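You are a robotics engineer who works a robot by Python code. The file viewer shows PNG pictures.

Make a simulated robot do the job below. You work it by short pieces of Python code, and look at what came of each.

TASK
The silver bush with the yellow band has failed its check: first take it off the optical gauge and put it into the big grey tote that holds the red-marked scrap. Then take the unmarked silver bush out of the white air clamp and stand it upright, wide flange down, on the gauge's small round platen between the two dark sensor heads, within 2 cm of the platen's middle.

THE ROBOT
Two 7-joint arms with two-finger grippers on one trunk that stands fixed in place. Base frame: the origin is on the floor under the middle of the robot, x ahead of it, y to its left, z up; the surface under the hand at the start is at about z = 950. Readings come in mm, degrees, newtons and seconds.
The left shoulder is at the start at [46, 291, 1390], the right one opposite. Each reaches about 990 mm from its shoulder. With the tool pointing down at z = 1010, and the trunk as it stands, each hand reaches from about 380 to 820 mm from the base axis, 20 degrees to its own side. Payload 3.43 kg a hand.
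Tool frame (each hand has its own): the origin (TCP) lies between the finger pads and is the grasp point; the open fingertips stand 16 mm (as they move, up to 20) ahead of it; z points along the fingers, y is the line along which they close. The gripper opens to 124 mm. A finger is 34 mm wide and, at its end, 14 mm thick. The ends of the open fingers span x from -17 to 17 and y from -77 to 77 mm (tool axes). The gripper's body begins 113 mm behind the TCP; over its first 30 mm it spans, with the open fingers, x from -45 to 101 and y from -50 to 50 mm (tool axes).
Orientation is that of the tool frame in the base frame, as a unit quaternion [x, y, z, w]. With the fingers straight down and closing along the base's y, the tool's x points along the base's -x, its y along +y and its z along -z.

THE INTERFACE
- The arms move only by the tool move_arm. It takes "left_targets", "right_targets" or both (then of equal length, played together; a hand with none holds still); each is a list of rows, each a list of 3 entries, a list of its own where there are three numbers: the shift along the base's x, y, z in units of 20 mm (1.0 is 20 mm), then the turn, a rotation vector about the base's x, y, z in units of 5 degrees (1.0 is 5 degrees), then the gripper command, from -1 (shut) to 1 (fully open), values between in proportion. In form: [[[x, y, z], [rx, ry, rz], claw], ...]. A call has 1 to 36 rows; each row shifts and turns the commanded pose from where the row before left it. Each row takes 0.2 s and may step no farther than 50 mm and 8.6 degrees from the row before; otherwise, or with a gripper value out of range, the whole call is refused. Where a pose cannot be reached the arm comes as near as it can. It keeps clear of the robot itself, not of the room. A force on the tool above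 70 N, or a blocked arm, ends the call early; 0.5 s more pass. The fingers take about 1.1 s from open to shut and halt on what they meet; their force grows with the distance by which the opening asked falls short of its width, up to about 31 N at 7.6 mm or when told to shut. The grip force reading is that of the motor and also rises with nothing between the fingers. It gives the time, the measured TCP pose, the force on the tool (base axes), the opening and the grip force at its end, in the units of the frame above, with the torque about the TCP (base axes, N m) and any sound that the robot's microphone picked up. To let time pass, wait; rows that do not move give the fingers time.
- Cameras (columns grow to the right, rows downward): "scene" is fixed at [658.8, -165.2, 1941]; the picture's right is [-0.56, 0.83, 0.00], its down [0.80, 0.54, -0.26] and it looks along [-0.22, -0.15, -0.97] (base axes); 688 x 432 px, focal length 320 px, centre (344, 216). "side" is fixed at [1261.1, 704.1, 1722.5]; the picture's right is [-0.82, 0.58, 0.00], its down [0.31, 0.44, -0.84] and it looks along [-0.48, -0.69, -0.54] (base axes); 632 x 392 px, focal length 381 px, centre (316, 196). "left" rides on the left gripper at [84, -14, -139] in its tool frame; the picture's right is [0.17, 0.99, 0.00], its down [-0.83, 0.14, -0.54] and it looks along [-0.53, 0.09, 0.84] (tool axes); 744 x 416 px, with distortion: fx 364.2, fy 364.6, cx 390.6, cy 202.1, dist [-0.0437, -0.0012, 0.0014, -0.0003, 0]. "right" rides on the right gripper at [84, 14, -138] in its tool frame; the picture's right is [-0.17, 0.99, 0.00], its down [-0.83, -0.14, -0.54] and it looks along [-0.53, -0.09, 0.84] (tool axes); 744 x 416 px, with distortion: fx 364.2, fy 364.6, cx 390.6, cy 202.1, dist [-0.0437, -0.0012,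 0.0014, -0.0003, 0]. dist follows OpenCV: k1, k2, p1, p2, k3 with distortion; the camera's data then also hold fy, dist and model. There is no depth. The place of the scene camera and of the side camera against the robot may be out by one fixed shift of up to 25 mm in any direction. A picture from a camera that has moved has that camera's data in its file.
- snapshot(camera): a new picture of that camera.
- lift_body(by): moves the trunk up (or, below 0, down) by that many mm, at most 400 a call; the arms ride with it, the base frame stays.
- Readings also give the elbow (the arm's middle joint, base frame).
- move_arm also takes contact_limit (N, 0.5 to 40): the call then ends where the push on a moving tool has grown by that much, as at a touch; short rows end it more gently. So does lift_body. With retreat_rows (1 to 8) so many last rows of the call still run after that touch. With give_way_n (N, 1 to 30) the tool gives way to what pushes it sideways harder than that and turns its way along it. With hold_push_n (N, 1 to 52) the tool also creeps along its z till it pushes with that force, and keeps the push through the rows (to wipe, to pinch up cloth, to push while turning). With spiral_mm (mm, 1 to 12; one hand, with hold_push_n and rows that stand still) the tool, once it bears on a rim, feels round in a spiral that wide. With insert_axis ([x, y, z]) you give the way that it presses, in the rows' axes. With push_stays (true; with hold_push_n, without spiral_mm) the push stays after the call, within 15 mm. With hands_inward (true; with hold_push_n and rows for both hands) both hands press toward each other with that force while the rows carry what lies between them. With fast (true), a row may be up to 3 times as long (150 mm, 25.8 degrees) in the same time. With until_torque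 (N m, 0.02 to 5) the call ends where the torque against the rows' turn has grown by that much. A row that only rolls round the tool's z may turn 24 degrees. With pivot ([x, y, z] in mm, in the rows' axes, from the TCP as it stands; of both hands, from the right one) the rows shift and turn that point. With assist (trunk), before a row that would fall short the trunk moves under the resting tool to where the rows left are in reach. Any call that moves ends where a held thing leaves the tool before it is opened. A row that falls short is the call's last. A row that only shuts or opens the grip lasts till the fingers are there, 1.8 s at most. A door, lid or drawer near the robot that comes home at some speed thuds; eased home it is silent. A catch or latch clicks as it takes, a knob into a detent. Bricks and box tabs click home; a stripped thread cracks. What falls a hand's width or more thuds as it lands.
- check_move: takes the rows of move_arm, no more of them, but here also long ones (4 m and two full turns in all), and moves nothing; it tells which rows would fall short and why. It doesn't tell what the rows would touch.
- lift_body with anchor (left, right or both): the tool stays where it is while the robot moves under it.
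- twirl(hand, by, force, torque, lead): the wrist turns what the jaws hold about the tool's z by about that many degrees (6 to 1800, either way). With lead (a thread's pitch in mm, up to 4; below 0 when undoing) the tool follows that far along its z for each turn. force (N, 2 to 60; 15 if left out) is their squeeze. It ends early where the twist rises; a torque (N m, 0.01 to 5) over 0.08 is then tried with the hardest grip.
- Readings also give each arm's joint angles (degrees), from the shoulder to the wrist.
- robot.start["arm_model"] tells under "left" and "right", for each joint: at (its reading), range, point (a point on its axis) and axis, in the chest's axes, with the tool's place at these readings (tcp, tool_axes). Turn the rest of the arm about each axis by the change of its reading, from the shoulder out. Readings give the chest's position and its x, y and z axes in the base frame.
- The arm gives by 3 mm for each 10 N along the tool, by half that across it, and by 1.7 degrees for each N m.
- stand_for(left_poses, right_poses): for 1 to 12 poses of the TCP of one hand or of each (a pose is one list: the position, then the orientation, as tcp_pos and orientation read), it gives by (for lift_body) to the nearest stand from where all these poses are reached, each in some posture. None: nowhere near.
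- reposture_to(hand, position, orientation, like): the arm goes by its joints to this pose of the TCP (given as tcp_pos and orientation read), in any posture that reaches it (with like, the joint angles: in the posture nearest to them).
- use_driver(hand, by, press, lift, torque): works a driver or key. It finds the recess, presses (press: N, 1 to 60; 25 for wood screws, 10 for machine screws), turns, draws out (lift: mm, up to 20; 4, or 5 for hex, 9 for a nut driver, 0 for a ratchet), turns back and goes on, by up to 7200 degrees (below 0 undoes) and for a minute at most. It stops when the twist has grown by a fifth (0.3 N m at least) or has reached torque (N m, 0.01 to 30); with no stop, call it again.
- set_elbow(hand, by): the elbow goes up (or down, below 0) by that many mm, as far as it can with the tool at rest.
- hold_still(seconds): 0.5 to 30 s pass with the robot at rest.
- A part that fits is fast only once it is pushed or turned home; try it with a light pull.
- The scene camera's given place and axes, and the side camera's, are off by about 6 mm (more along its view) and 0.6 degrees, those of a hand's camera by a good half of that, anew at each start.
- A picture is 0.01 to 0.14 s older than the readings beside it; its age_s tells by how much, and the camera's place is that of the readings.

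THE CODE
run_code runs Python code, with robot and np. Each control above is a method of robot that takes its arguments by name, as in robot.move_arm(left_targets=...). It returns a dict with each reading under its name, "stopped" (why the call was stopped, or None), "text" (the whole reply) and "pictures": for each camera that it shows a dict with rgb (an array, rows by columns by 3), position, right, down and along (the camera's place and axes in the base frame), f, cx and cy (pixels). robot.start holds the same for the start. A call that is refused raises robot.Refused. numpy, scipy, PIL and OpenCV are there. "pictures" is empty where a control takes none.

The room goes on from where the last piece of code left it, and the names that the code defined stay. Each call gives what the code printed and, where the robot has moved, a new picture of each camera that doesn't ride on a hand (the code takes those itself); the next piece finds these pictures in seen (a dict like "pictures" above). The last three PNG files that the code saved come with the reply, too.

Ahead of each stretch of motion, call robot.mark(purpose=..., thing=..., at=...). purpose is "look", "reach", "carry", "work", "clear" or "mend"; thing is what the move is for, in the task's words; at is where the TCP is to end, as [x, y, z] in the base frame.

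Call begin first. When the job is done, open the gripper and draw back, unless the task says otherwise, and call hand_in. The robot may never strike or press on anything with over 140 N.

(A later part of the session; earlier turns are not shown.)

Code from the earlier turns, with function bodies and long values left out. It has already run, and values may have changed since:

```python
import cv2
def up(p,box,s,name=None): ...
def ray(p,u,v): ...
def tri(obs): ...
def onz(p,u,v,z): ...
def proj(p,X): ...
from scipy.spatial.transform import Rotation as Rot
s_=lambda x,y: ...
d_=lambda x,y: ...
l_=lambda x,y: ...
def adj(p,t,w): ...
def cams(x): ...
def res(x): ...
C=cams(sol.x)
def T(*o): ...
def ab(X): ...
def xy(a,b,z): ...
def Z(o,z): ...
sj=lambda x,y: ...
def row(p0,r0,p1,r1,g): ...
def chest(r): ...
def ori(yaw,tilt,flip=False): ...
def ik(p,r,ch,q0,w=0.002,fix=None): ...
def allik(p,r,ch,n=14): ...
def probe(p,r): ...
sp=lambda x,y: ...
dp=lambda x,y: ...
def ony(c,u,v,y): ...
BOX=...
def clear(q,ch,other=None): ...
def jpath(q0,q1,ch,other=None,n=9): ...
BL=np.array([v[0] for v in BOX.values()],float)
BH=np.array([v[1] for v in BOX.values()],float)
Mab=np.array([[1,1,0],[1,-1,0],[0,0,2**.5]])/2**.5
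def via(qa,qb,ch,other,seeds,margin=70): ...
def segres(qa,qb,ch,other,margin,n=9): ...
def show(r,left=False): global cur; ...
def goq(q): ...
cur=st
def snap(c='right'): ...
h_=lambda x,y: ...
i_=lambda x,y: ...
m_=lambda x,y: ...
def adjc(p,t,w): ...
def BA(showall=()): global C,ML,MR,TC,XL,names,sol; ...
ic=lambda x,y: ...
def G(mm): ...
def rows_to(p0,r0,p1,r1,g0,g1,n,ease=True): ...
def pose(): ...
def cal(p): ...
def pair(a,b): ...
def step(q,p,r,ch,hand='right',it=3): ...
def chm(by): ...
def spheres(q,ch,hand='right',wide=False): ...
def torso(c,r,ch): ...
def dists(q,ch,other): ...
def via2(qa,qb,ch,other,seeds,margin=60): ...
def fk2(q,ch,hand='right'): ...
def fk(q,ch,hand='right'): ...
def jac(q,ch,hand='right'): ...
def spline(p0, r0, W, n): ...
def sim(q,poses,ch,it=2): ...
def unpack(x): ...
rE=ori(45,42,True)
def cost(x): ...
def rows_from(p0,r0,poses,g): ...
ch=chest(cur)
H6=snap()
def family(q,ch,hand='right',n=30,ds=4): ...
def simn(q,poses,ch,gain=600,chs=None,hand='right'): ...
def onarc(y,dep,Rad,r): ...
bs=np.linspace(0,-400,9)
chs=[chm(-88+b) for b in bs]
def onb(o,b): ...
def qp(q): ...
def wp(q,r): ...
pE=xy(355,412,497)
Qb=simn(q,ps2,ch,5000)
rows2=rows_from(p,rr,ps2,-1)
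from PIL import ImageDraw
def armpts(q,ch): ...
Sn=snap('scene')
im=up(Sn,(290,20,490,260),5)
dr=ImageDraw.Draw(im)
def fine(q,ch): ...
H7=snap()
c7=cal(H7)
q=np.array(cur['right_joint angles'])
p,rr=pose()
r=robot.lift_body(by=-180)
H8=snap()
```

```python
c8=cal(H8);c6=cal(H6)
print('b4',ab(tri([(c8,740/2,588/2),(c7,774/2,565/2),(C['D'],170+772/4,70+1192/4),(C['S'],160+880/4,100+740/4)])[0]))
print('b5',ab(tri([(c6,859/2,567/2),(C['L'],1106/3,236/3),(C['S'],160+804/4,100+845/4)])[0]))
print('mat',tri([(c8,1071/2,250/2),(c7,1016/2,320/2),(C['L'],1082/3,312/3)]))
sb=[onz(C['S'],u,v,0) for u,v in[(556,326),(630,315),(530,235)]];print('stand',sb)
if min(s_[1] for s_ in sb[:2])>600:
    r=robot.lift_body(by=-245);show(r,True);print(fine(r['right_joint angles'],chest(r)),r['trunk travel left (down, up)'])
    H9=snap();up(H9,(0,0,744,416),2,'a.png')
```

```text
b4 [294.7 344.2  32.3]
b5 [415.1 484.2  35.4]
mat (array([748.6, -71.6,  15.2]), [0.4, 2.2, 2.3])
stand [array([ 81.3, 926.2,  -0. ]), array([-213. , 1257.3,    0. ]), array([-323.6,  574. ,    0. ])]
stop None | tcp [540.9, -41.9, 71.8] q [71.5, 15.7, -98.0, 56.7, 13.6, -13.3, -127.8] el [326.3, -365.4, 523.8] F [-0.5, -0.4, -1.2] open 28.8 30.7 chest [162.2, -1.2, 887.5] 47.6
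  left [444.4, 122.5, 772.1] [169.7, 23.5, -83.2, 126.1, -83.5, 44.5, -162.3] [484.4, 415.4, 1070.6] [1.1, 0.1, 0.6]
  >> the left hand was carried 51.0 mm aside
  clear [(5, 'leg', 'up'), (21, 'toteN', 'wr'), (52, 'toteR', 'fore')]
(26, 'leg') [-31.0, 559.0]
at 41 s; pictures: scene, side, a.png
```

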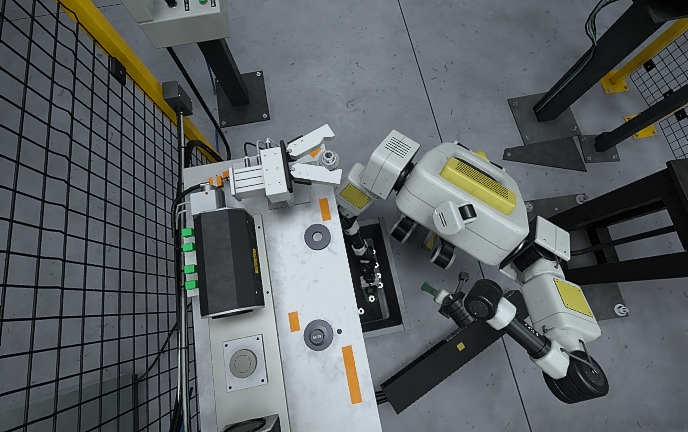

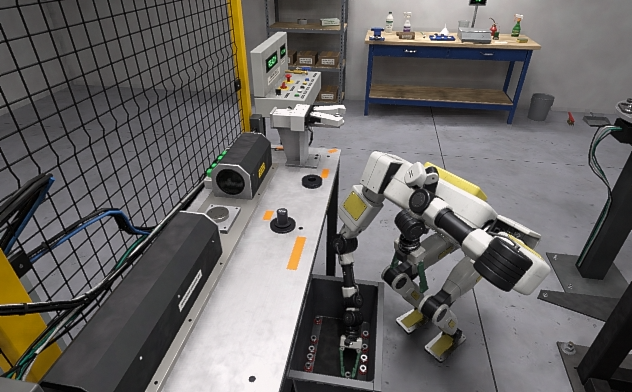

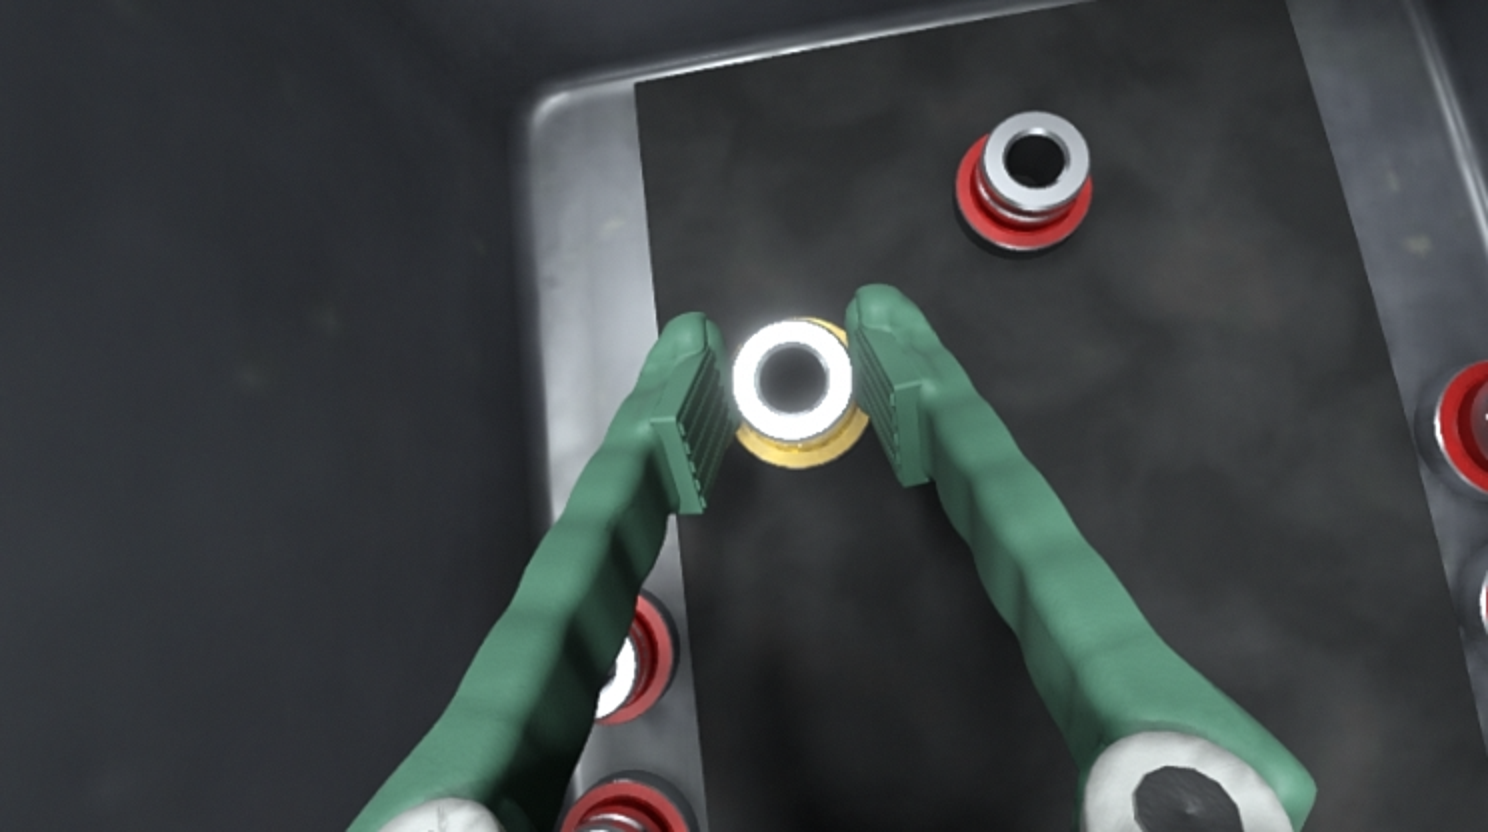

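```python
rows=[[[0,0,-d/20],[0,0,0],-1] for d in (8,7,4,3,3,3,3,3,3)]
r=robot.move_arm(right_targets=rows,contact_limit=3);show(r)
if r['stopped'] is not None and r['right_tcp_pos'][2]<56:
    robot.mark(purpose='clear',thing='silver bush with the yellow band',at=[541,-42,450])
    r=robot.move_arm(right_targets=[[[0,0,0],[0,0,0],G(46)]]);show(r)
H10=snap();up(H10,(0,0,744,416),2,'a.png')
```

```text
stop stopped in row 7 (right hand): the force on the tool changed by as much as was asked; the commanded pose now lies on the row's line, as far along as the tool got | tcp [540.6, -41.4, 47.4] q [70.1, 11.5, -97.9, 47.1, 14.1, -8.0, -127.0] el [318.8, -336.7, 516.8] F [0.0, -0.7, -0.6] open 28.8 31.2 chest [162.2, -1.2, 887.5] 47.6
  >> right joints allow a turn about the tool's z of: [240.0, -90.0]
  >> stopped in row 7 (right hand): the force on the tool changed by as much as was asked; the commanded pose now lies on the row's line, as far along as the tool got
  clear [(21, 'toteN', 'wr'), (33, 'leg', 'up'), (51, 'toteR', 'fore')]
stop None | tcp [540.8, -41.1, 47.7] q [70.2, 11.5, -97.9, 47.1, 14.1, -8.1, -127.0] el [318.8, -336.7, 516.8] F [-0.8, 0.5, 0.6] open 45.7 0.1 chest [162.2, -1.2, 887.5] 47.6
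  >> right joints allow a turn about the tool's z of: [240.0, -90.0]
  clear [(22, 'toteN', 'wr'), (33, 'leg', 'up'), (52, 'toteR', 'fore')]
at 44 s; pictures: scene, side, a.png
```

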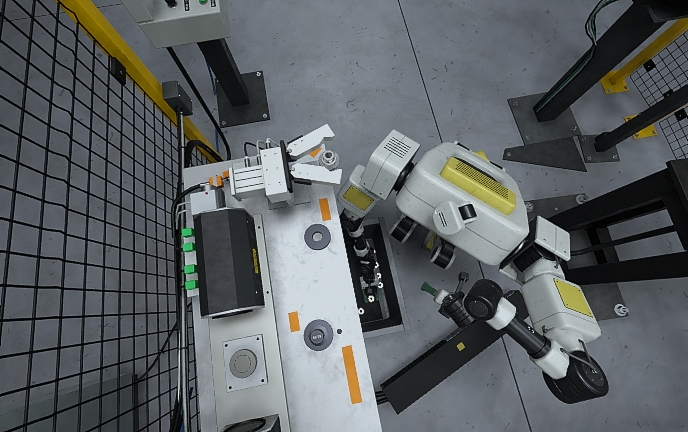

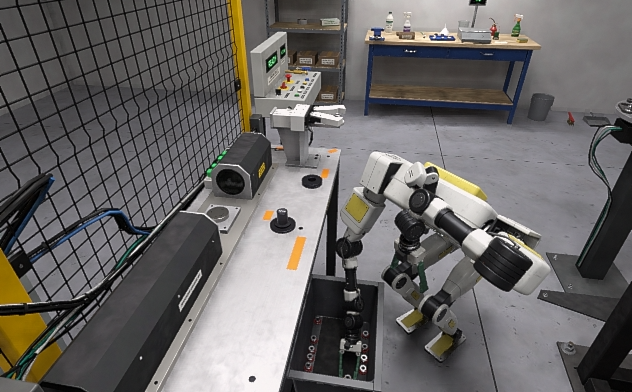

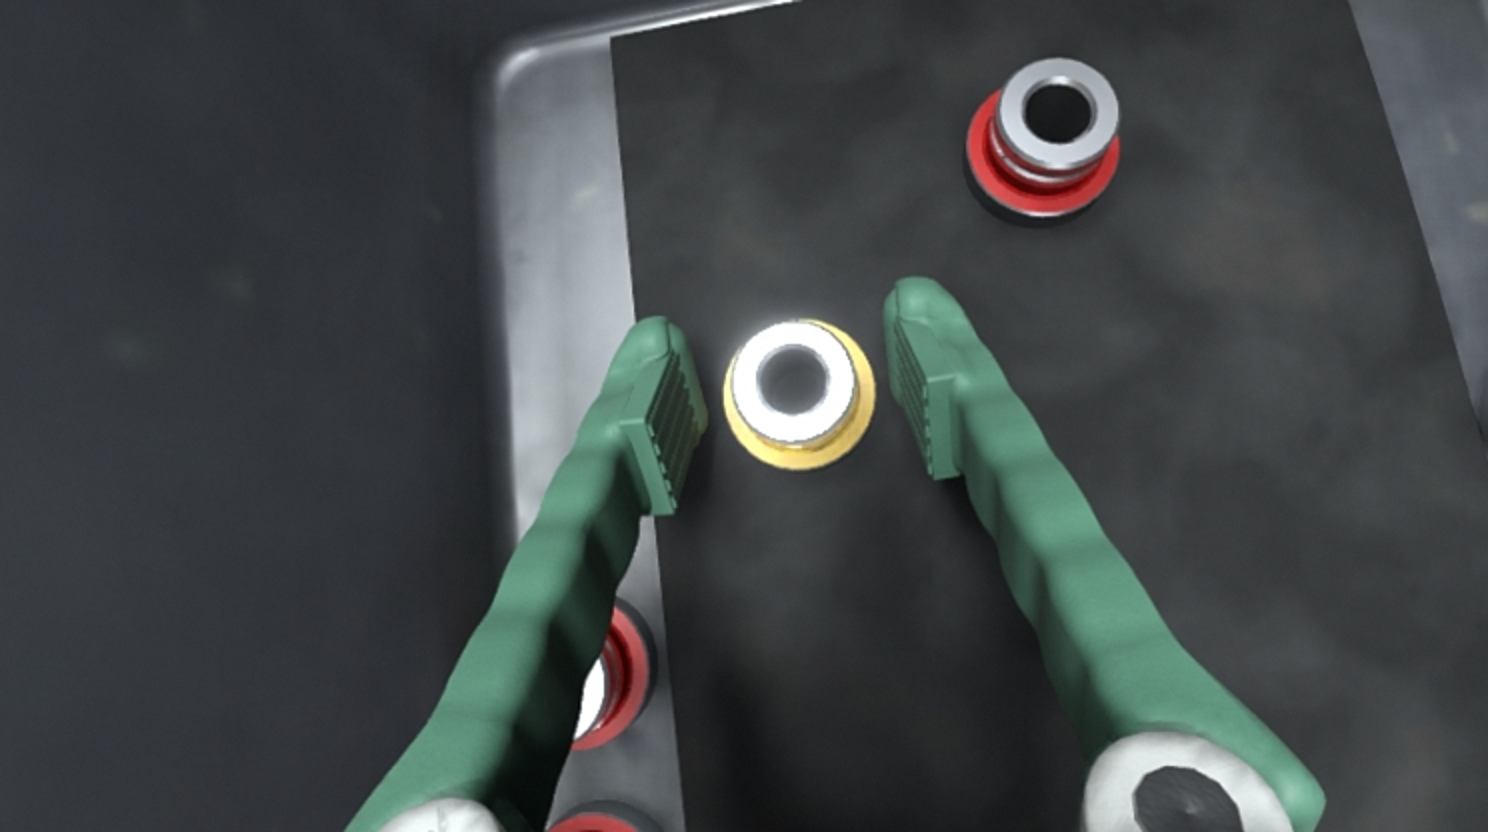

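```python
def onx(u,v,x):
    o,d=ray(TC,u,v);return (o+d*(x-o[0])/d[0]).round(1)
for x0 in (9,):
  print([tuple(onx(200+u/4,80+v/4,x0)[1:]) for u,v in [(985,255),(1030,290),(1080,375),(1160,475),(1245,580),(1370,760)]])
  print([tuple(onx(200+u/4,80+v/4,x0)[1:]) for u,v in [(560,312),(520,345),(480,420),(405,565),(330,700),(250,815)]])
zj=1181.4
JL=np.array([Z(sj(*q_),zj)[0][:2] for q_ in [(838,888),(864,707),(730,742),(655,688),(330,643),(290,800)]])
JR=np.array([Z(sj(*q_),zj)[0][:2] for q_ in [(685,168),(778,305),(645,325),(592,392),(310,548),(335,352)]])
print(JL@Mab[:2,:2].T,JR@Mab[:2,:2].T)
print('bush by z',[(z,Z(sj(704,540),z)[1]) for z in(1160,1170,1180)],'flange',[(z,Z(sj(708,590),z)[1]) for z in(1150,1160)],'seat',[(z,Z(sj(708,608),z)[1]) for z in(1135,1143,1150)])
def fingerpts(w):
    o=[]
    for z,hx,th in [(19.5,11,7),(17,15,11),(12,17,14),(5,16,15.5),(-10,12,19),(-25,12,22.5)]:
        for x in np.linspace(-hx,hx,5):
            for f in (0,.5,1):
                y=w/2+(18-z)*.22*(1-f)+th*f
                o+=[[x,y,z],[x,-y,z]]
    return np.array(o)
def jawclear(tcp,r,w,polys):
    X=tcp+fingerpts(w)@r.as_matrix().T;best=1e9
    for poly in polys:
        c=poly.astype(np.float32)
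        for x in X:
            d=-cv2.pointPolygonTest(c,(float(x[0]),float(x[1])),True);h=x[2]-zj
            best=min(best,np.hypot(max(d,0),h) if h>0 else (d if d>0 else max(d,h)))
    return round(best,1)
B=xy(-18.5,539.6,1170.5)
for yaw in range(30,100,5):
    r_=ori(yaw,42,True);h=np.array([np.cos(np.radians(yaw)),np.sin(np.radians(yaw)),0])
    print(yaw,[jawclear(B-o*h+[0,0,9],r_,38,[JL,JR]) for o in (3,5,7.5)])
```

```text
[(np.float64(27.8), np.float64(32.6)), (np.float64(31.7), np.float64(20.9)), (np.float64(33.7), np.float64(-0.9)), (np.float64(37.4), np.float64(-21.8)), (np.float64(40.6), np.float64(-39.1)), (np.float64(43.5), np.float64(-61.4))]
[(np.float64(-27.5), np.float64(34.8)), (np.float64(-31.7), np.float64(26.8)), (np.float64(-33.9), np.float64(8.5)), (np.float64(-36.9), np.float64(-19.5)), (np.float64(-39.6), np.float64(-39.3)), (np.float64(-42.9), np.float64(-52.8))]
[[ 69.08433252 526.01673452]
 [ 29.91061684 512.86454839]
 [ 32.24406922 542.20947981]
 [ 17.04127343 555.57379798]
 [ -6.64680374 621.68828202]
 [ 27.29432175 635.54757493]] [[-104.15682887  526.86526266]
 [ -66.96301218  513.00596975]
 [ -67.81154032  542.42161185]
 [ -54.09366876  556.56374747]
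 [ -29.34493142  622.46609948]
 [ -74.45834406  609.87959877]]
bush by z [(1160, array([ -25.3,  538.1, 1160. ])), (1170, array([ -20.4,  538.6, 1170. ])), (1180, array([ -15.5,  539. , 1180. ]))] flange [(1150, array([ -18.,  539., 1150.])), (1160, array([ -13.4,  539.5, 1160. ]))] seat [(1135, array([ -20.9,  539.2, 1135. ])), (1143, array([ -17.1,  539.5, 1143. ])), (1150, array([ -13.7,  539.8, 1150. ]))]
30 [2.0, 0.4, -1.6]
35 [3.9, 2.2, 0.1]
40 [6.1, 4.3, 2.0]
45 [8.5, 6.6, 4.3]
50 [8.6, np.float64(8.6), 6.8]
55 [7.0, 8.8, np.float64(8.6)]
60 [np.float64(5.6), np.float64(7.2), np.float64(8.9)]
65 [np.float64(4.2), np.float64(5.7), np.float64(7.7)]
70 [np.float64(3.1), np.float64(4.5), np.float64(6.3)]
75 [np.float64(2.3), np.float64(3.6), np.float64(5.2)]
80 [np.float64(1.8), np.float64(2.9), np.float64(4.3)]
85 [np.float64(2.1), np.float64(2.5), np.float64(3.8)]
90 [np.float64(3.7), np.float64(3.6), np.float64(3.5)]
95 [4.3, 4.7, np.float64(4.9)]
at 44 s; pictures: none, as the robot has not moved
```

```python
def chm(by):
    k=[-54,0,88,263,400,517];xs=np.interp(-by,k,[20,46,76,106,138,176]);pit=np.interp(-by,k,[8,17.66,27.1,36.7,42.5,47.6])
    Rm=Rot.from_euler('y',pit,degrees=True).as_matrix();return np.array([xs,0,1390+by])-Rm@[20,0,0],Rm
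p,rr=pose();q=np.array(cur['right_joint angles'])
def simlift(q,p,rr,b0,d,n=6):
    for b in np.linspace(0,d,n+1)[1:]:
        c=chm(b0+b);q=step(q,p+[0,0,b],rr,c,it=5);print('  lift',round(b0+b),q.round(),clear(q,c)[0],fine(q,c))
    return q,p+[0,0,d]
q,p=simlift(q,p,rr,-517,245)
pB=np.array([575,15,375.]);rB=ori(48,42,True);c=chm(-272)
q=sim(q,spline(p,rr,[(pB,rB)],5),c,4)[-1];print(q.round(),clear(q,c),fine(q,c))
q,p=simlift(q,pB,rB,-272,272)
ch=chm(0)
W3=[wp([72,-7,-98,42,-15,-5,-110],ori(53,42,True)),wp([90,-8,-98,44,-28,-5,-100],ori(56,42,True)),wp([110,-7,-96,48,-48,0,-92],ori(58,42,True))]
ps3=spline(p,rB,W3,18);Q3=sim(q,ps3,ch)
LS0=spheres([160,23,-97,116,-76,45,-170],ch,'left')
for (p_,r_),b in zip(ps3,Q3): print(p_.round(),b.round(),clear(b,ch,LS0)[:2],fine(b,ch))
rN=ori(58,42,True);hN=np.array([np.cos(np.radians(58)),np.sin(np.radians(58)),0]);pN=B-7.5*hN+[0,0,10]
for dz in(0,70):
    qq,e=ik(pN+[0,0,dz],rN,ch,[110,100,-80,136,-60,22,-105]);print(dz,e)
    for f in family(qq,ch,n=20,ds=8)[::4]: print('   ',f.round(),fk(f,ch)[2][3].round())
```

```text
lift -476 [  69.   10.  -98.   45.   13.   -7. -126.] (20, 'toteN', 'wr') (60, 'leg')
  lift -435 [  68.    9.  -98.   42.   12.   -5. -125.] (28, 'toteN', 'body') (66, 'leg')
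  lift -394 [  68.    8.  -98.   39.   11.   -4. -124.] (28, 'toteN', 'body') (72, 'leg')
  lift -354 [  66.    7.  -98.   37.   10.   -3. -124.] (40, 'toteN', 'body') (65, 'table')
  lift -313 [  65.    6.  -98.   34.   10.   -1. -123.] (42, 'toteN', 'fing') (60, 'table')
  lift -272 [  64.    4.  -97.   31.    9.    1. -122.] (52, 'toteN', 'tip') (70, 'table')
[  73.   10.  -97.   53.    1.  -13. -122.] [(15, 'table', 'up'), (45, 'leg', 'up'), (72, 'toteL', 'tip')] (15, 'table')
  lift -227 [  71.    9.  -97.   52.    0.  -12. -121.] (-2, 'table', 'up') (1, 'table')
  lift -181 [  69.    8.  -97.   50.   -0.  -11. -121.] (2, 'table', 'up') (8, 'table')
  lift -136 [  67.    7.  -98.   48.   -1.  -10. -120.] (10, 'table', 'up') (19, 'table')
  lift -91 [  65.    7.  -98.   46.   -1.   -9. -120.] (26, 'table', 'up') (38, 'jaws')
  lift -45 [  61.    5.  -98.   41.   -2.   -6. -119.] (40, 'jaws', 'up') (37, 'jaws')
  lift 0 [  57.    2.  -99.   36.   -3.   -3. -118.] (34, 'jaws', 'up') (38, 'jaws')
[579.  32. 660.] [  59.    2.  -99.   37.   -4.   -5. -117.] [(31, 'jaws', 'up'), (57, 'table', 'fore')] (36, 'jaws')
[583.  52. 676.] [  60.    1.  -98.   39.   -6.   -6. -117.] [(29, 'jaws', 'up'), (63, 'table', 'fore')] (35, 'jaws')
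[589.  74. 694.] [  62.   -1.  -98.   40.   -8.   -8. -116.] [(29, 'jaws', 'up'), (71, 'table', 'fore')] (36, 'jaws')
[595.  98. 715.] [  64.   -2.  -97.   41.  -10.  -10. -116.] [(30, 'jaws', 'up'), (78, 'table', 'fore')] (38, 'jaws')
[604. 121. 739.] [  66.   -4.  -96.   41.  -13.  -11. -115.] [(32, 'jaws', 'up'), (86, 'table', 'fore')] (44, 'jaws')
[615. 142. 765.] [  68.   -6.  -95.   41.  -16.  -11. -114.] [(34, 'jaws', 'up'), (95, 'table', 'fore')] (53, 'jaws')
[628. 159. 794.] [  71.   -7.  -94.   41.  -19.  -12. -113.] [(35, 'jaws', 'up'), (106, 'table', 'fore')] (63, 'jaws')
[645. 169. 827.] [  74.   -8.  -93.   41.  -23.  -11. -112.] [(35, 'jaws', 'up'), (117, 'table', 'wr')] (69, 'jaws')
[663. 175. 862.] [  78.   -9.  -91.   41.  -27.  -10. -111.] [(35, 'jaws', 'up'), (115, 'table', 'body')] (68, 'jaws')
[681. 176. 898.] [  81.   -9.  -89.   41.  -31.   -9. -110.] [(38, 'jaws', 'up'), (112, 'table', 'body')] (72, 'jaws')
[696. 176. 935.] [  85.   -9.  -88.   41.  -34.   -8. -109.] [(45, 'jaws', 'up'), (116, 'table', 'fing')] (70, 'jaws')
[708. 175. 972.] [  88.   -8.  -86.   42.  -38.   -7. -108.] [(54, 'jaws', 'up'), (114, 'table', 'fing')] (67, 'jaws')
[ 717.  174. 1008.] [  92.   -8.  -85.   43.  -41.   -7. -106.] [(65, 'jaws', 'up'), (123, 'table', 'tip')] (70, 'jaws')
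[ 722.  173. 1042.] [  94.   -7.  -83.   44.  -44.   -7. -105.] [(77, 'jaws', 'up'), (133, 'table', 'tip')] (78, 'jaws')
[ 725.  172. 1073.] [  97.   -7.  -82.   45.  -47.   -6. -104.] [(90, 'jaws', 'up'), (142, 'left', 'fore/fg')] (90, 'jaws')
[ 727.  171. 1101.] [ 100.   -7.  -81.   45.  -50.   -6. -103.] [(103, 'jaws', 'up'), (138, 'left', 'fore/fg')] (102, 'jaws')
[ 729.  170. 1126.] [ 102.   -7.  -80.   46.  -52.   -5. -102.] [(116, 'jaws', 'up'), (136, 'left', 'fore/fg')] (115, 'jaws')
[ 730.  170. 1146.] [ 103.   -7.  -79.   45.  -53.   -4. -101.] [(127, 'jaws', 'up'), (136, 'left', 'fore/fg')] (126, 'jaws')
0 1.2790677604823425e-05
    [ 165.  109. -123.  135.  -77.   21. -109.] [   7. -664. 1298.]
    [ 140.  105. -106.  135.  -67.   22. -109.] [ -10. -670. 1344.]
    [ 115.  105.  -88.  135.  -58.   23. -108.] [ -20. -671. 1383.]
    [  90.  106.  -70.  135.  -49.   23. -108.] [ -24. -669. 1424.]
    [  66.  110.  -54.  135.  -38.   24. -107.] [ -23. -661. 1477.]
    [  43.  119.  -44.  135.  -20.   24. -106.] [  -4. -638. 1551.]
    [  24.  131.  -42.  135.    2.   24. -104.] [  46. -595. 1628.]
    [   7.  144.  -46.  135.   26.   24. -103.] [ 123. -537. 1677.]
70 1.9895496238046323e-05
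    [ 170.  103. -116.  134.  -82.   30. -102.] [  30. -672. 1331.]
    [ 145.  102.  -97.  134.  -75.   30. -101.] [  11. -674. 1359.]
    [ 121.  102.  -77.  134.  -68.   31. -101.] [  -4. -674. 1386.]
    [  96.  105.  -58.  135.  -60.   31. -101.] [ -19. -670. 1420.]
    [  72.  111.  -43.  135.  -47.   32. -100.] [ -34. -659. 1476.]
    [ 51. 122. -37. 135. -27.  33. -98.] [ -36. -628. 1560.]
    [ 35. 135. -39. 135.  -3.  33. -97.] [  -5. -575. 1646.]
at 44 s; pictures: none, as the robot has not moved
```

```python
p,rr=pose();q=np.array(cur['right_joint angles'])
q,p=simlift(q,p,rr,-517,400,8)
ch=chm(-117)
W3=[wp([74,-6,-98,32,-8,-3,-115],ori(50,42,True)),wp([93,-9.5,-98,42,-22,-5,-100],ori(55,42,True)),wp([111,-9.5,-96,46,-40,0,-92],ori(58,42,True)),wp([122,-8,-96,47,-50,5,-90],ori(58,42,True))]
ps3=spline(p,rr,W3,20);Q3=sim(q,ps3,ch,4)
for (p_,r_),b in zip(ps3,Q3): print(p_.round(),b.round(),clear(b,ch)[:2],fine(b,ch))
```

```text
lift -467 [  69.   10.  -98.   44.   13.   -7. -126.] (21, 'toteN', 'wr') (62, 'leg')
  lift -417 [  68.    9.  -98.   41.   12.   -5. -125.] (28, 'toteN', 'body') (68, 'leg')
  lift -367 [  67.    7.  -98.   38.   11.   -3. -124.] (34, 'toteN', 'body') (72, 'table')
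  lift -317 [  65.    6.  -98.   34.   10.   -1. -123.] (41, 'toteN', 'fing') (60, 'table')
  lift -267 [  64.    4.  -97.   31.    9.    1. -122.] (52, 'toteN', 'tip') (71, 'table')
  lift -217 [  62.    2.  -97.   27.    8.    3. -122.] (68, 'table', 'up') (71, 'table')
  lift -167 [  59.    0.  -97.   23.    8.    5. -121.] (77, 'table', 'up') (81, 'table')
  lift -117 [  57.   -3.  -97.   15.    7.    9. -121.] (101, 'table', 'up') (102, 'jaws')
[552. -27. 460.] [  59.   -1.  -98.   21.    6.    5. -120.] [(83, 'table', 'up'), (102, 'jaws', 'up')] (88, 'table')
[565. -10. 476.] [  61.   -1.  -98.   25.    4.    3. -120.] [(73, 'table', 'up'), (94, 'jaws', 'up')] (79, 'table')
[579.  10. 493.] [  63.   -1.  -98.   27.    1.    1. -119.] [(65, 'table', 'up'), (87, 'jaws', 'up')] (71, 'jaws')
[595.  31. 514.] [  66.   -2.  -98.   29.   -1.   -1. -119.] [(61, 'table', 'up'), (82, 'jaws', 'up')] (66, 'jaws')
[612.  53. 537.] [  68.   -4.  -98.   30.   -4.   -3. -118.] [(59, 'table', 'up'), (78, 'jaws', 'up')] (61, 'jaws')
[629.  77. 562.] [  71.   -5.  -97.   31.   -7.   -4. -118.] [(60, 'table', 'up'), (74, 'jaws', 'up')] (59, 'jaws')
[645. 100. 591.] [  74.   -6.  -96.   32.  -11.   -5. -117.] [(58, 'table', 'fore'), (68, 'jaws', 'up')] (57, 'jaws')
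[659. 122. 624.] [  77.   -7.  -95.   33.  -14.   -6. -116.] [(52, 'table', 'fore'), (59, 'jaws', 'up')] (55, 'jaws')
[672. 143. 659.] [  81.   -8.  -94.   35.  -18.   -8. -114.] [(49, 'jaws', 'up'), (51, 'table', 'fore')] (46, 'jaws')
[685. 161. 697.] [  84.   -9.  -93.   37.  -22.   -9. -113.] [(41, 'jaws', 'up'), (50, 'table', 'fore')] (38, 'jaws')
[696. 177. 736.] [  88.  -10.  -91.   39.  -26.  -10. -112.] [(35, 'jaws', 'up'), (50, 'table', 'fore')] (37, 'jaws')
[707. 188. 776.] [  92.  -10.  -90.   40.  -30.  -10. -110.] [(32, 'jaws', 'up'), (61, 'table', 'fore')] (38, 'jaws')
[717. 195. 817.] [  95.  -10.  -88.   41.  -34.  -10. -109.] [(30, 'jaws', 'up'), (76, 'table', 'wr')] (39, 'jaws')
[727. 199. 856.] [  99.  -10.  -86.   42.  -38.   -9. -107.] [(27, 'jaws', 'up'), (82, 'table', 'body')] (40, 'jaws')
[736. 199. 894.] [ 102.  -10.  -84.   43.  -41.   -9. -106.] [(23, 'jaws', 'up'), (85, 'table', 'body')] (39, 'jaws')
[743. 196. 930.] [ 106.  -10.  -83.   44.  -45.   -8. -105.] [(22, 'jaws', 'up'), (95, 'table', 'fing')] (37, 'jaws')
[750. 191. 962.] [ 108.   -9.  -81.   44.  -48.   -7. -104.] [(22, 'jaws', 'up'), (94, 'table', 'fing')] (39, 'jaws')
[755. 186. 992.] [ 111.   -8.  -80.   45.  -50.   -6. -103.] [(25, 'jaws', 'up'), (99, 'table', 'fing')] (37, 'jaws')
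[ 759.  180. 1017.] [ 113.   -8.  -79.   45.  -53.   -6. -102.] [(29, 'jaws', 'up'), (103, 'table', 'tip')] (37, 'jaws')
[ 763.  175. 1038.] [ 115.   -8.  -78.   45.  -54.   -5. -102.] [(34, 'jaws', 'up'), (107, 'table', 'tip')] (39, 'jaws')
at 44 s; pictures: none, as the robot has not moved
```

```python
r=robot.lift_body(by=400);show(r,True)
H11=snap();up(H11,(0,0,744,416),2,'a.png')
p,rr=pose();q=np.array(cur['right_joint angles']);ch=chest(cur);LS2=spheres(cur['left_joint angles'],ch,'left')
W3=[wp([74,-5.5,-98,33,-8,-3,-115],ori(50,42,True)),wp([93,-9,-98,42,-22,-5,-100],ori(55,42,True)),wp([111,-9.5,-96,46,-40,0,-92],ori(58,42,True)),wp([124,-8,-96,47,-50,5,-90],ori(58,42,True))]
ps3=spline(p,rr,W3,22);Q3=sim(q,ps3,ch,4)
for (p_,r_),b in list(zip(ps3,Q3))[1::2]: print(p_.round(),b.round(),clear(b,ch,LS2)[:2],fine(b,ch),min(fine(f,ch) for f in family(b,ch,n=6,ds=8)))
rows3=rows_from(p,rr,ps3,G(46));print(max(np.linalg.norm(r[0]) for r in rows3)*20,robot.check_move(right_targets=rows3)['text'])
```

```text
stop None | tcp [538.4, -41.5, 447.6] q [55.6, -5.4, -76.7, 10.8, 0.0, 12.7, -141.4] el [257.9, -222.8, 937.4] F [0.0, 0.5, 0.1] open 45.7 0.1 chest [62.8, 0.0, 1284.7] 28.9
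  left [414.7, 121.9, 1233.0] [163.7, 22.4, -91.4, 117.7, -83.4, 42.2, -172.6] [341.1, 406.9, 1535.3] [0.4, -0.6, -0.7]
  >> the left hand was carried 32.0 mm aside
  clear [(110, 'table', 'up'), (119, 'jaws', 'up'), (148, 'toteN', 'tip')]
[560. -12. 473.] [  57.   -1.  -77.   24.   -2.    3. -141.] [(84, 'table', 'up'), (103, 'jaws', 'up')] (83, 'table') (79, 'jaws')
[587.  25. 508.] [  60.   -2.  -77.   29.   -6.   -2. -140.] [(74, 'table', 'up'), (94, 'jaws', 'up')] (73, 'table') (65, 'jaws')
[618.  66. 552.] [  65.   -4.  -76.   31.  -10.   -6. -139.] [(69, 'table', 'up'), (86, 'jaws', 'up')] (72, 'table') (59, 'jaws')
[648. 108. 606.] [  70.   -7.  -75.   33.  -16.  -10. -138.] [(53, 'table', 'fore'), (77, 'jaws', 'up')] (69, 'jaws') (55, 'jaws')
[675. 145. 671.] [  76.   -8.  -73.   35.  -23.  -15. -135.] [(44, 'table', 'fore'), (62, 'jaws', 'up')] (58, 'jaws') (38, 'jaws')
[699. 174. 744.] [  82.  -10.  -70.   38.  -30.  -18. -132.] [(38, 'table', 'fore'), (45, 'jaws', 'up')] (49, 'jaws') (31, 'jaws')
[719. 191. 819.] [  88.  -11.  -66.   40.  -38.  -21. -129.] [(36, 'jaws', 'up'), (64, 'table', 'fore')] (32, 'jaws') (29, 'jaws')
[735. 197. 893.] [  94.  -11.  -62.   41.  -46.  -22. -125.] [(32, 'jaws', 'up'), (84, 'table', 'body')] (30, 'jaws') (29, 'jaws')
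[748. 193. 960.] [ 100.  -11.  -59.   41.  -53.  -23. -122.] [(27, 'jaws', 'up'), (96, 'table', 'fing')] (30, 'jaws') (30, 'jaws')
[ 757.  184. 1016.] [ 105.  -11.  -56.   41.  -59.  -23. -119.] [(27, 'jaws', 'up'), (106, 'table', 'tip')] (37, 'jaws') (32, 'jaws')
[ 764.  175. 1059.] [ 109.  -11.  -54.   40.  -63.  -23. -118.] [(35, 'jaws', 'up'), (120, 'table', 'tip')] (53, 'jaws') (40, 'jaws')
40.87683647358156 every row is in reach
at 50 s; pictures: scene, side, a.png
```

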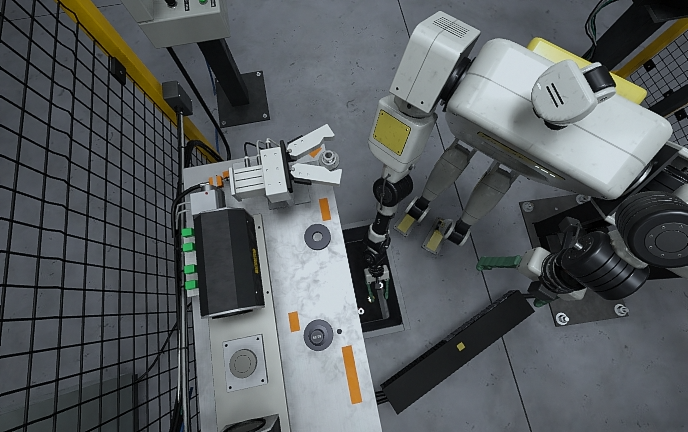

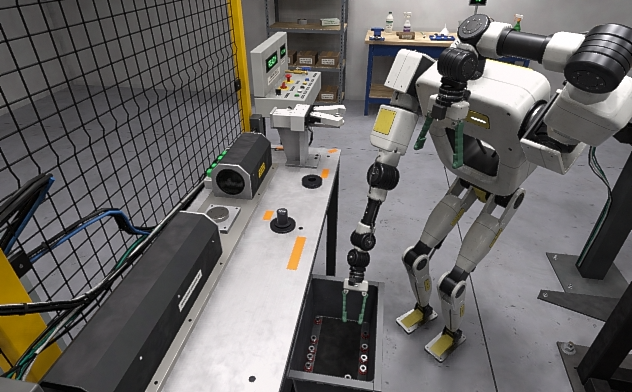

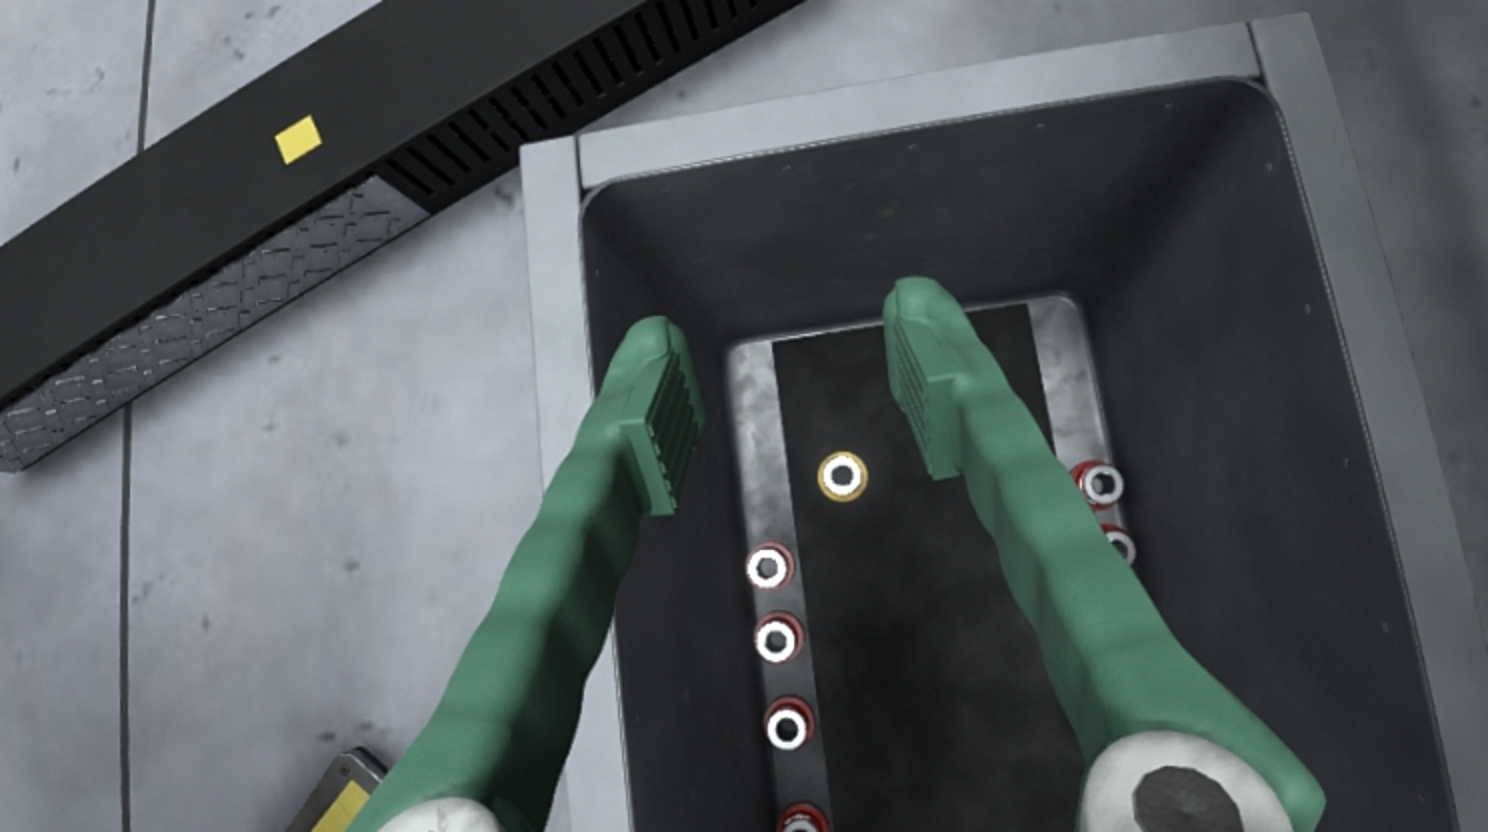

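```python
robot.mark(purpose='reach',thing='unmarked silver bush',at=[float(v) for v in pN])
r=robot.move_arm(right_targets=rows3);show(r);print(fine(r['right_joint angles'],chest(r)))
if r['stopped'] is None:
    r=robot.lift_body(by=105);show(r,True)
p,rr=pose();q=np.array(cur['right_joint angles']);ch=chest(cur);LS2=spheres(cur['left_joint angles'],ch,'left')
pH=pN+[0,0,85]
for q1s in (125,145):
    qH,e=ik(pH,rN,ch,[q1s,102,-80,134,-68,31,-101],fix=0);print(qH.round(),e);jpath(q,qH,ch,LS2,9)
ps4=spline(p,rr,[(np.array([600,-130,1260.]),rN),(pH,rN)],22);Q4=sim(q,ps4,ch,4)
for (p_,r_),b in list(zip(ps4,Q4))[1::2]: print(p_.round(),b.round(),fk(b,ch)[2][3].round(),clear(b,ch,LS2)[:2])
rows4=rows_from(p,rr,ps4,G(40));print(max(np.linalg.norm(r[0]) for r in rows4)*20,robot.check_move(right_targets=rows4)['text'])
```

```text
stop None | tcp [764.9, 174.4, 1059.1] q [110.0, -10.8, -55.0, 39.4, -62.4, -20.8, -117.6] el [451.4, -190.3, 1236.1] F [-0.9, -0.4, -0.1] open 45.7 0.0 chest [63.4, 0.6, 1284.3] 28.9
  >> right joints allow a turn about the tool's z of: [90.0, -90.0]
  clear [(36, 'jaws', 'up'), (120, 'table', 'tip'), (137, 'clamp', 'up')]
(53, 'jaws')
stop None | tcp [767.6, 174.9, 1182.9] q [108.6, -17.6, -76.3, 19.4, -55.4, 3.6, -114.0] el [401.5, -143.1, 1404.2] F [-0.2, 0.4, 0.3] open 45.7 0.0 chest [29.3, 0.4, 1397.2] 17.7
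  left [415.1, 122.8, 1336.0] [168.0, 17.2, -118.6, 115.0, -57.0, 46.5, -172.5] [244.9, 377.9, 1709.4] [0.6, -0.2, -0.4]
  clear [(102, 'left', 'up/fg'), (187, 'jaws', 'up'), (216, 'table', 'tip')]
[ 125.  101.  -77.  134.  -71.   33. -100.] 0.004346625876920555
[ 768.  175. 1183.] dev 0 z [ 0.37  0.57 -0.73] el [ 406. -145. 1405.] [(102, 'left', 'up/fg'), (187, 'jaws', 'up'), (216, 'table', 'tip')]
[ 800.   82. 1231.] dev 90 z [ 0.38  0.6  -0.7 ] el [ 430. -241. 1419.] [(161, 'jaws', 'up'), (197, 'clamp', 'up'), (199, 'left', 'up/fg')]
[ 803.  -19. 1274.] dev 158 z [ 0.4   0.63 -0.67] el [ 429. -341. 1432.] [(157, 'jaws', 'up'), (166, 'clamp', 'up'), (240, 'head2', 'tip')]
[ 777. -118. 1308.] dev 201 z [ 0.4   0.64 -0.66] el [ 402. -438. 1443.] [(157, 'jaws', 'up'), (163, 'clamp', 'up'), (251, 'head2', 'tip')]
[ 726. -211. 1328.] dev 214 z [ 0.41  0.64 -0.66] el [ 350. -524. 1447.] [(161, 'jaws', 'up'), (168, 'clamp', 'up'), (228, 'head1', 'tip')]
[ 653. -290. 1334.] dev 198 z [ 0.4   0.63 -0.67] el [ 279. -595. 1444.] [(177, 'jaws', 'up'), (191, 'clamp', 'fing'), (224, 'head1', 'tip')]
[ 564. -350. 1325.] dev 155 z [ 0.39  0.61 -0.69] el [ 193. -646. 1433.] [(122, 'clamp', 'tip'), (124, 'jaws', 'tip'), (227, 'head1', 'tip')]
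[ 466. -388. 1301.] dev 87 z [ 0.38  0.59 -0.71] el [  99. -673. 1412.] [(60, 'clamp', 'tip'), (72, 'jaws', 'tip'), (237, 'head1', 'tip')]
[ 364. -401. 1265.] dev 0 z [ 0.35  0.57 -0.74] el [   3. -674. 1384.] [(36, 'jaws', 'tip'), (71, 'clamp', 'tip'), (270, 'table', 'tip')]
[ 145.  101.  -94.  134.  -76.   32. -100.] 0.004346633624012614
[ 768.  175. 1183.] dev 0 z [ 0.37  0.57 -0.73] el [ 406. -145. 1405.] [(102, 'left', 'up/fg'), (187, 'jaws', 'up'), (216, 'table', 'tip')]
[ 805.   73. 1250.] dev 107 z [ 0.41  0.57 -0.71] el [ 429. -241. 1434.] [(174, 'jaws', 'up'), (203, 'left', 'up/fg'), (210, 'clamp', 'up')]
[ 808.  -35. 1306.] dev 185 z [ 0.44  0.56 -0.7 ] el [ 424. -340. 1463.] [(177, 'jaws', 'up'), (196, 'clamp', 'up'), (249, 'head2', 'tip')]
[ 780. -141. 1345.] dev 232 z [ 0.45  0.55 -0.7 ] el [ 393. -436. 1485.] [(185, 'jaws', 'up'), (206, 'clamp', 'up'), (274, 'head2', 'tip')]
[ 724. -238. 1365.] dev 244 z [ 0.45  0.53 -0.72] el [ 339. -523. 1495.] [(190, 'jaws', 'up'), (212, 'clamp', 'up'), (246, 'head1', 'tip')]
[ 648. -319. 1365.] dev 223 z [ 0.44  0.52 -0.73] el [ 266. -594. 1489.] [(200, 'clamp', 'fing'), (200, 'jaws', 'up'), (242, 'head1', 'tip')]
[ 557. -375. 1346.] dev 172 z [ 0.42  0.52 -0.74] el [ 183. -645. 1464.] [(123, 'clamp', 'tip'), (131, 'jaws', 'tip'), (236, 'head1', 'tip')]
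[ 460. -404. 1311.] dev 95 z [ 0.39  0.54 -0.75] el [  97. -672. 1422.] [(67, 'clamp', 'tip'), (82, 'jaws', 'tip'), (238, 'head1', 'tip')]
[ 364. -401. 1266.] dev 0 z [ 0.35  0.57 -0.74] el [  16. -674. 1364.] [(36, 'jaws', 'tip'), (71, 'clamp', 'tip'), (270, 'table', 'tip')]
[ 749.  137. 1194.] [ 103.   -5.  -66.   44.  -61.  -11. -110.] [ 429. -230. 1376.] [(127, 'jaws', 'up'), (158, 'left', 'wr/fg')]
[ 725.   87. 1209.] [ 101.    5.  -63.   61.  -67.  -14. -103.] [ 433. -295. 1362.] [(99, 'jaws', 'up'), (121, 'clamp', 'up')]
[ 696.   30. 1225.] [ 99.  14. -59.  76. -72. -14. -97.] [ 427. -357. 1353.] [(88, 'clamp', 'up'), (88, 'jaws', 'up')]
[ 661.  -34. 1241.] [ 98.  23. -55.  89. -78. -12. -91.] [ 410. -418. 1347.] [(72, 'clamp', 'up'), (82, 'jaws', 'up')]
[ 621.  -99. 1255.] [ 96.  33. -50. 100. -82.  -8. -87.] [ 383. -478. 1344.] [(63, 'clamp', 'up'), (79, 'jaws', 'up')]
[ 576. -163. 1264.] [ 95.  43. -47. 111. -84.  -1. -84.] [ 341. -538. 1346.] [(74, 'clamp', 'up'), (85, 'jaws', 'up')]
[ 528. -223. 1269.] [ 92.  55. -42. 121. -83.   6. -83.] [ 284. -593. 1349.] [(118, 'clamp', 'up'), (118, 'jaws', 'up')]
[ 480. -279. 1270.] [ 87.  68. -36. 128. -79.  14. -85.] [ 211. -639. 1357.] [(74, 'jaws', 'tip'), (101, 'clamp', 'fing')]
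[ 434. -328. 1269.] [ 80.  83. -32. 132. -71.  22. -88.] [ 120. -670. 1384.] [(40, 'jaws', 'tip'), (79, 'clamp', 'tip')]
[ 395. -369. 1267.] [ 74.  99. -35. 134. -57.  29. -93.] [  26. -673. 1438.] [(38, 'jaws', 'tip'), (72, 'clamp', 'tip')]
[ 364. -401. 1266.] [ 75. 110. -42. 135. -50.  34. -99.] [ -33. -659. 1471.] [(36, 'jaws', 'tip'), (71, 'clamp', 'tip')]
39.36399591262375 every row is in reach
at 56 s; pictures: scene, side
```

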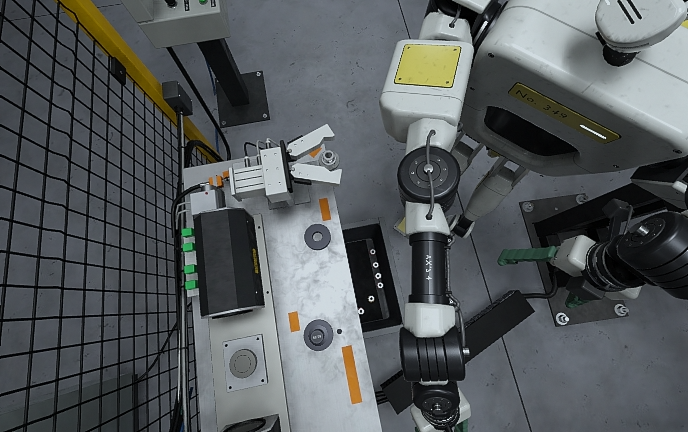

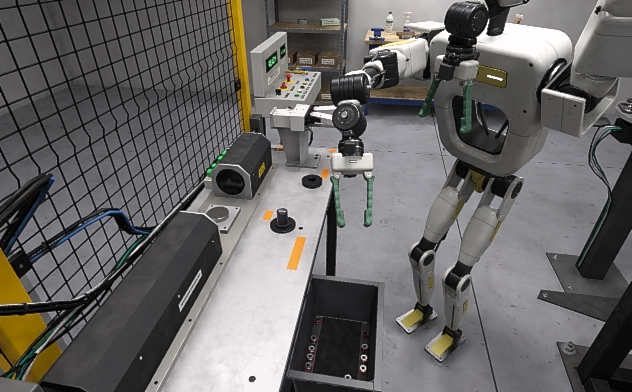

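```python
r=robot.move_arm(right_targets=rows4[:18]);show(r)
H12=snap();N12=cur
if r['stopped'] is None:
    r=robot.move_arm(right_targets=rows4[18:]);show(r);print(r['right_orientation'],rN.as_quat())
H13=snap();up(H12,(0,0,744,416),2,'a.png');up(H13,(0,0,744,416),2,'b.png');up(H13,(260,110,540,330),6,'c.png')
```

```text
stop None | tcp [433.2, -327.4, 1272.3] q [98.8, 84.6, -53.2, 132.0, -67.3, 22.9, -88.2] el [109.5, -670.6, 1399.6] F [-0.3, -0.4, 0.1] open 40.0 0.1 chest [26.4, -0.5, 1397.1] 17.7
  >> right joints allow a turn about the tool's z of: [260.0, -80.0]
  clear [(44, 'jaws', 'tip'), (81, 'clamp', 'tip'), (272, 'head1', 'tip')]
stop None | tcp [362.8, -400.6, 1268.9] q [96.3, 104.0, -54.6, 133.8, -61.9, 34.0, -99.5] el [-15.6, -673.6, 1424.5] F [0.3, 0.4, -0.3] open 40.0 0.0 chest [25.7, 1.2, 1396.2] 17.6
  >> right joints allow a turn about the tool's z of: [270.0, -70.0]
  clear [(40, 'jaws', 'tip'), (74, 'clamp', 'tip'), (274, 'table', 'tip')]
[0.814, 0.454, 0.315, -0.178] [ 0.81652784  0.45260877  0.31343567 -0.17374023]
at 63 s; pictures: scene, side, a.png, b.png, c.png
```

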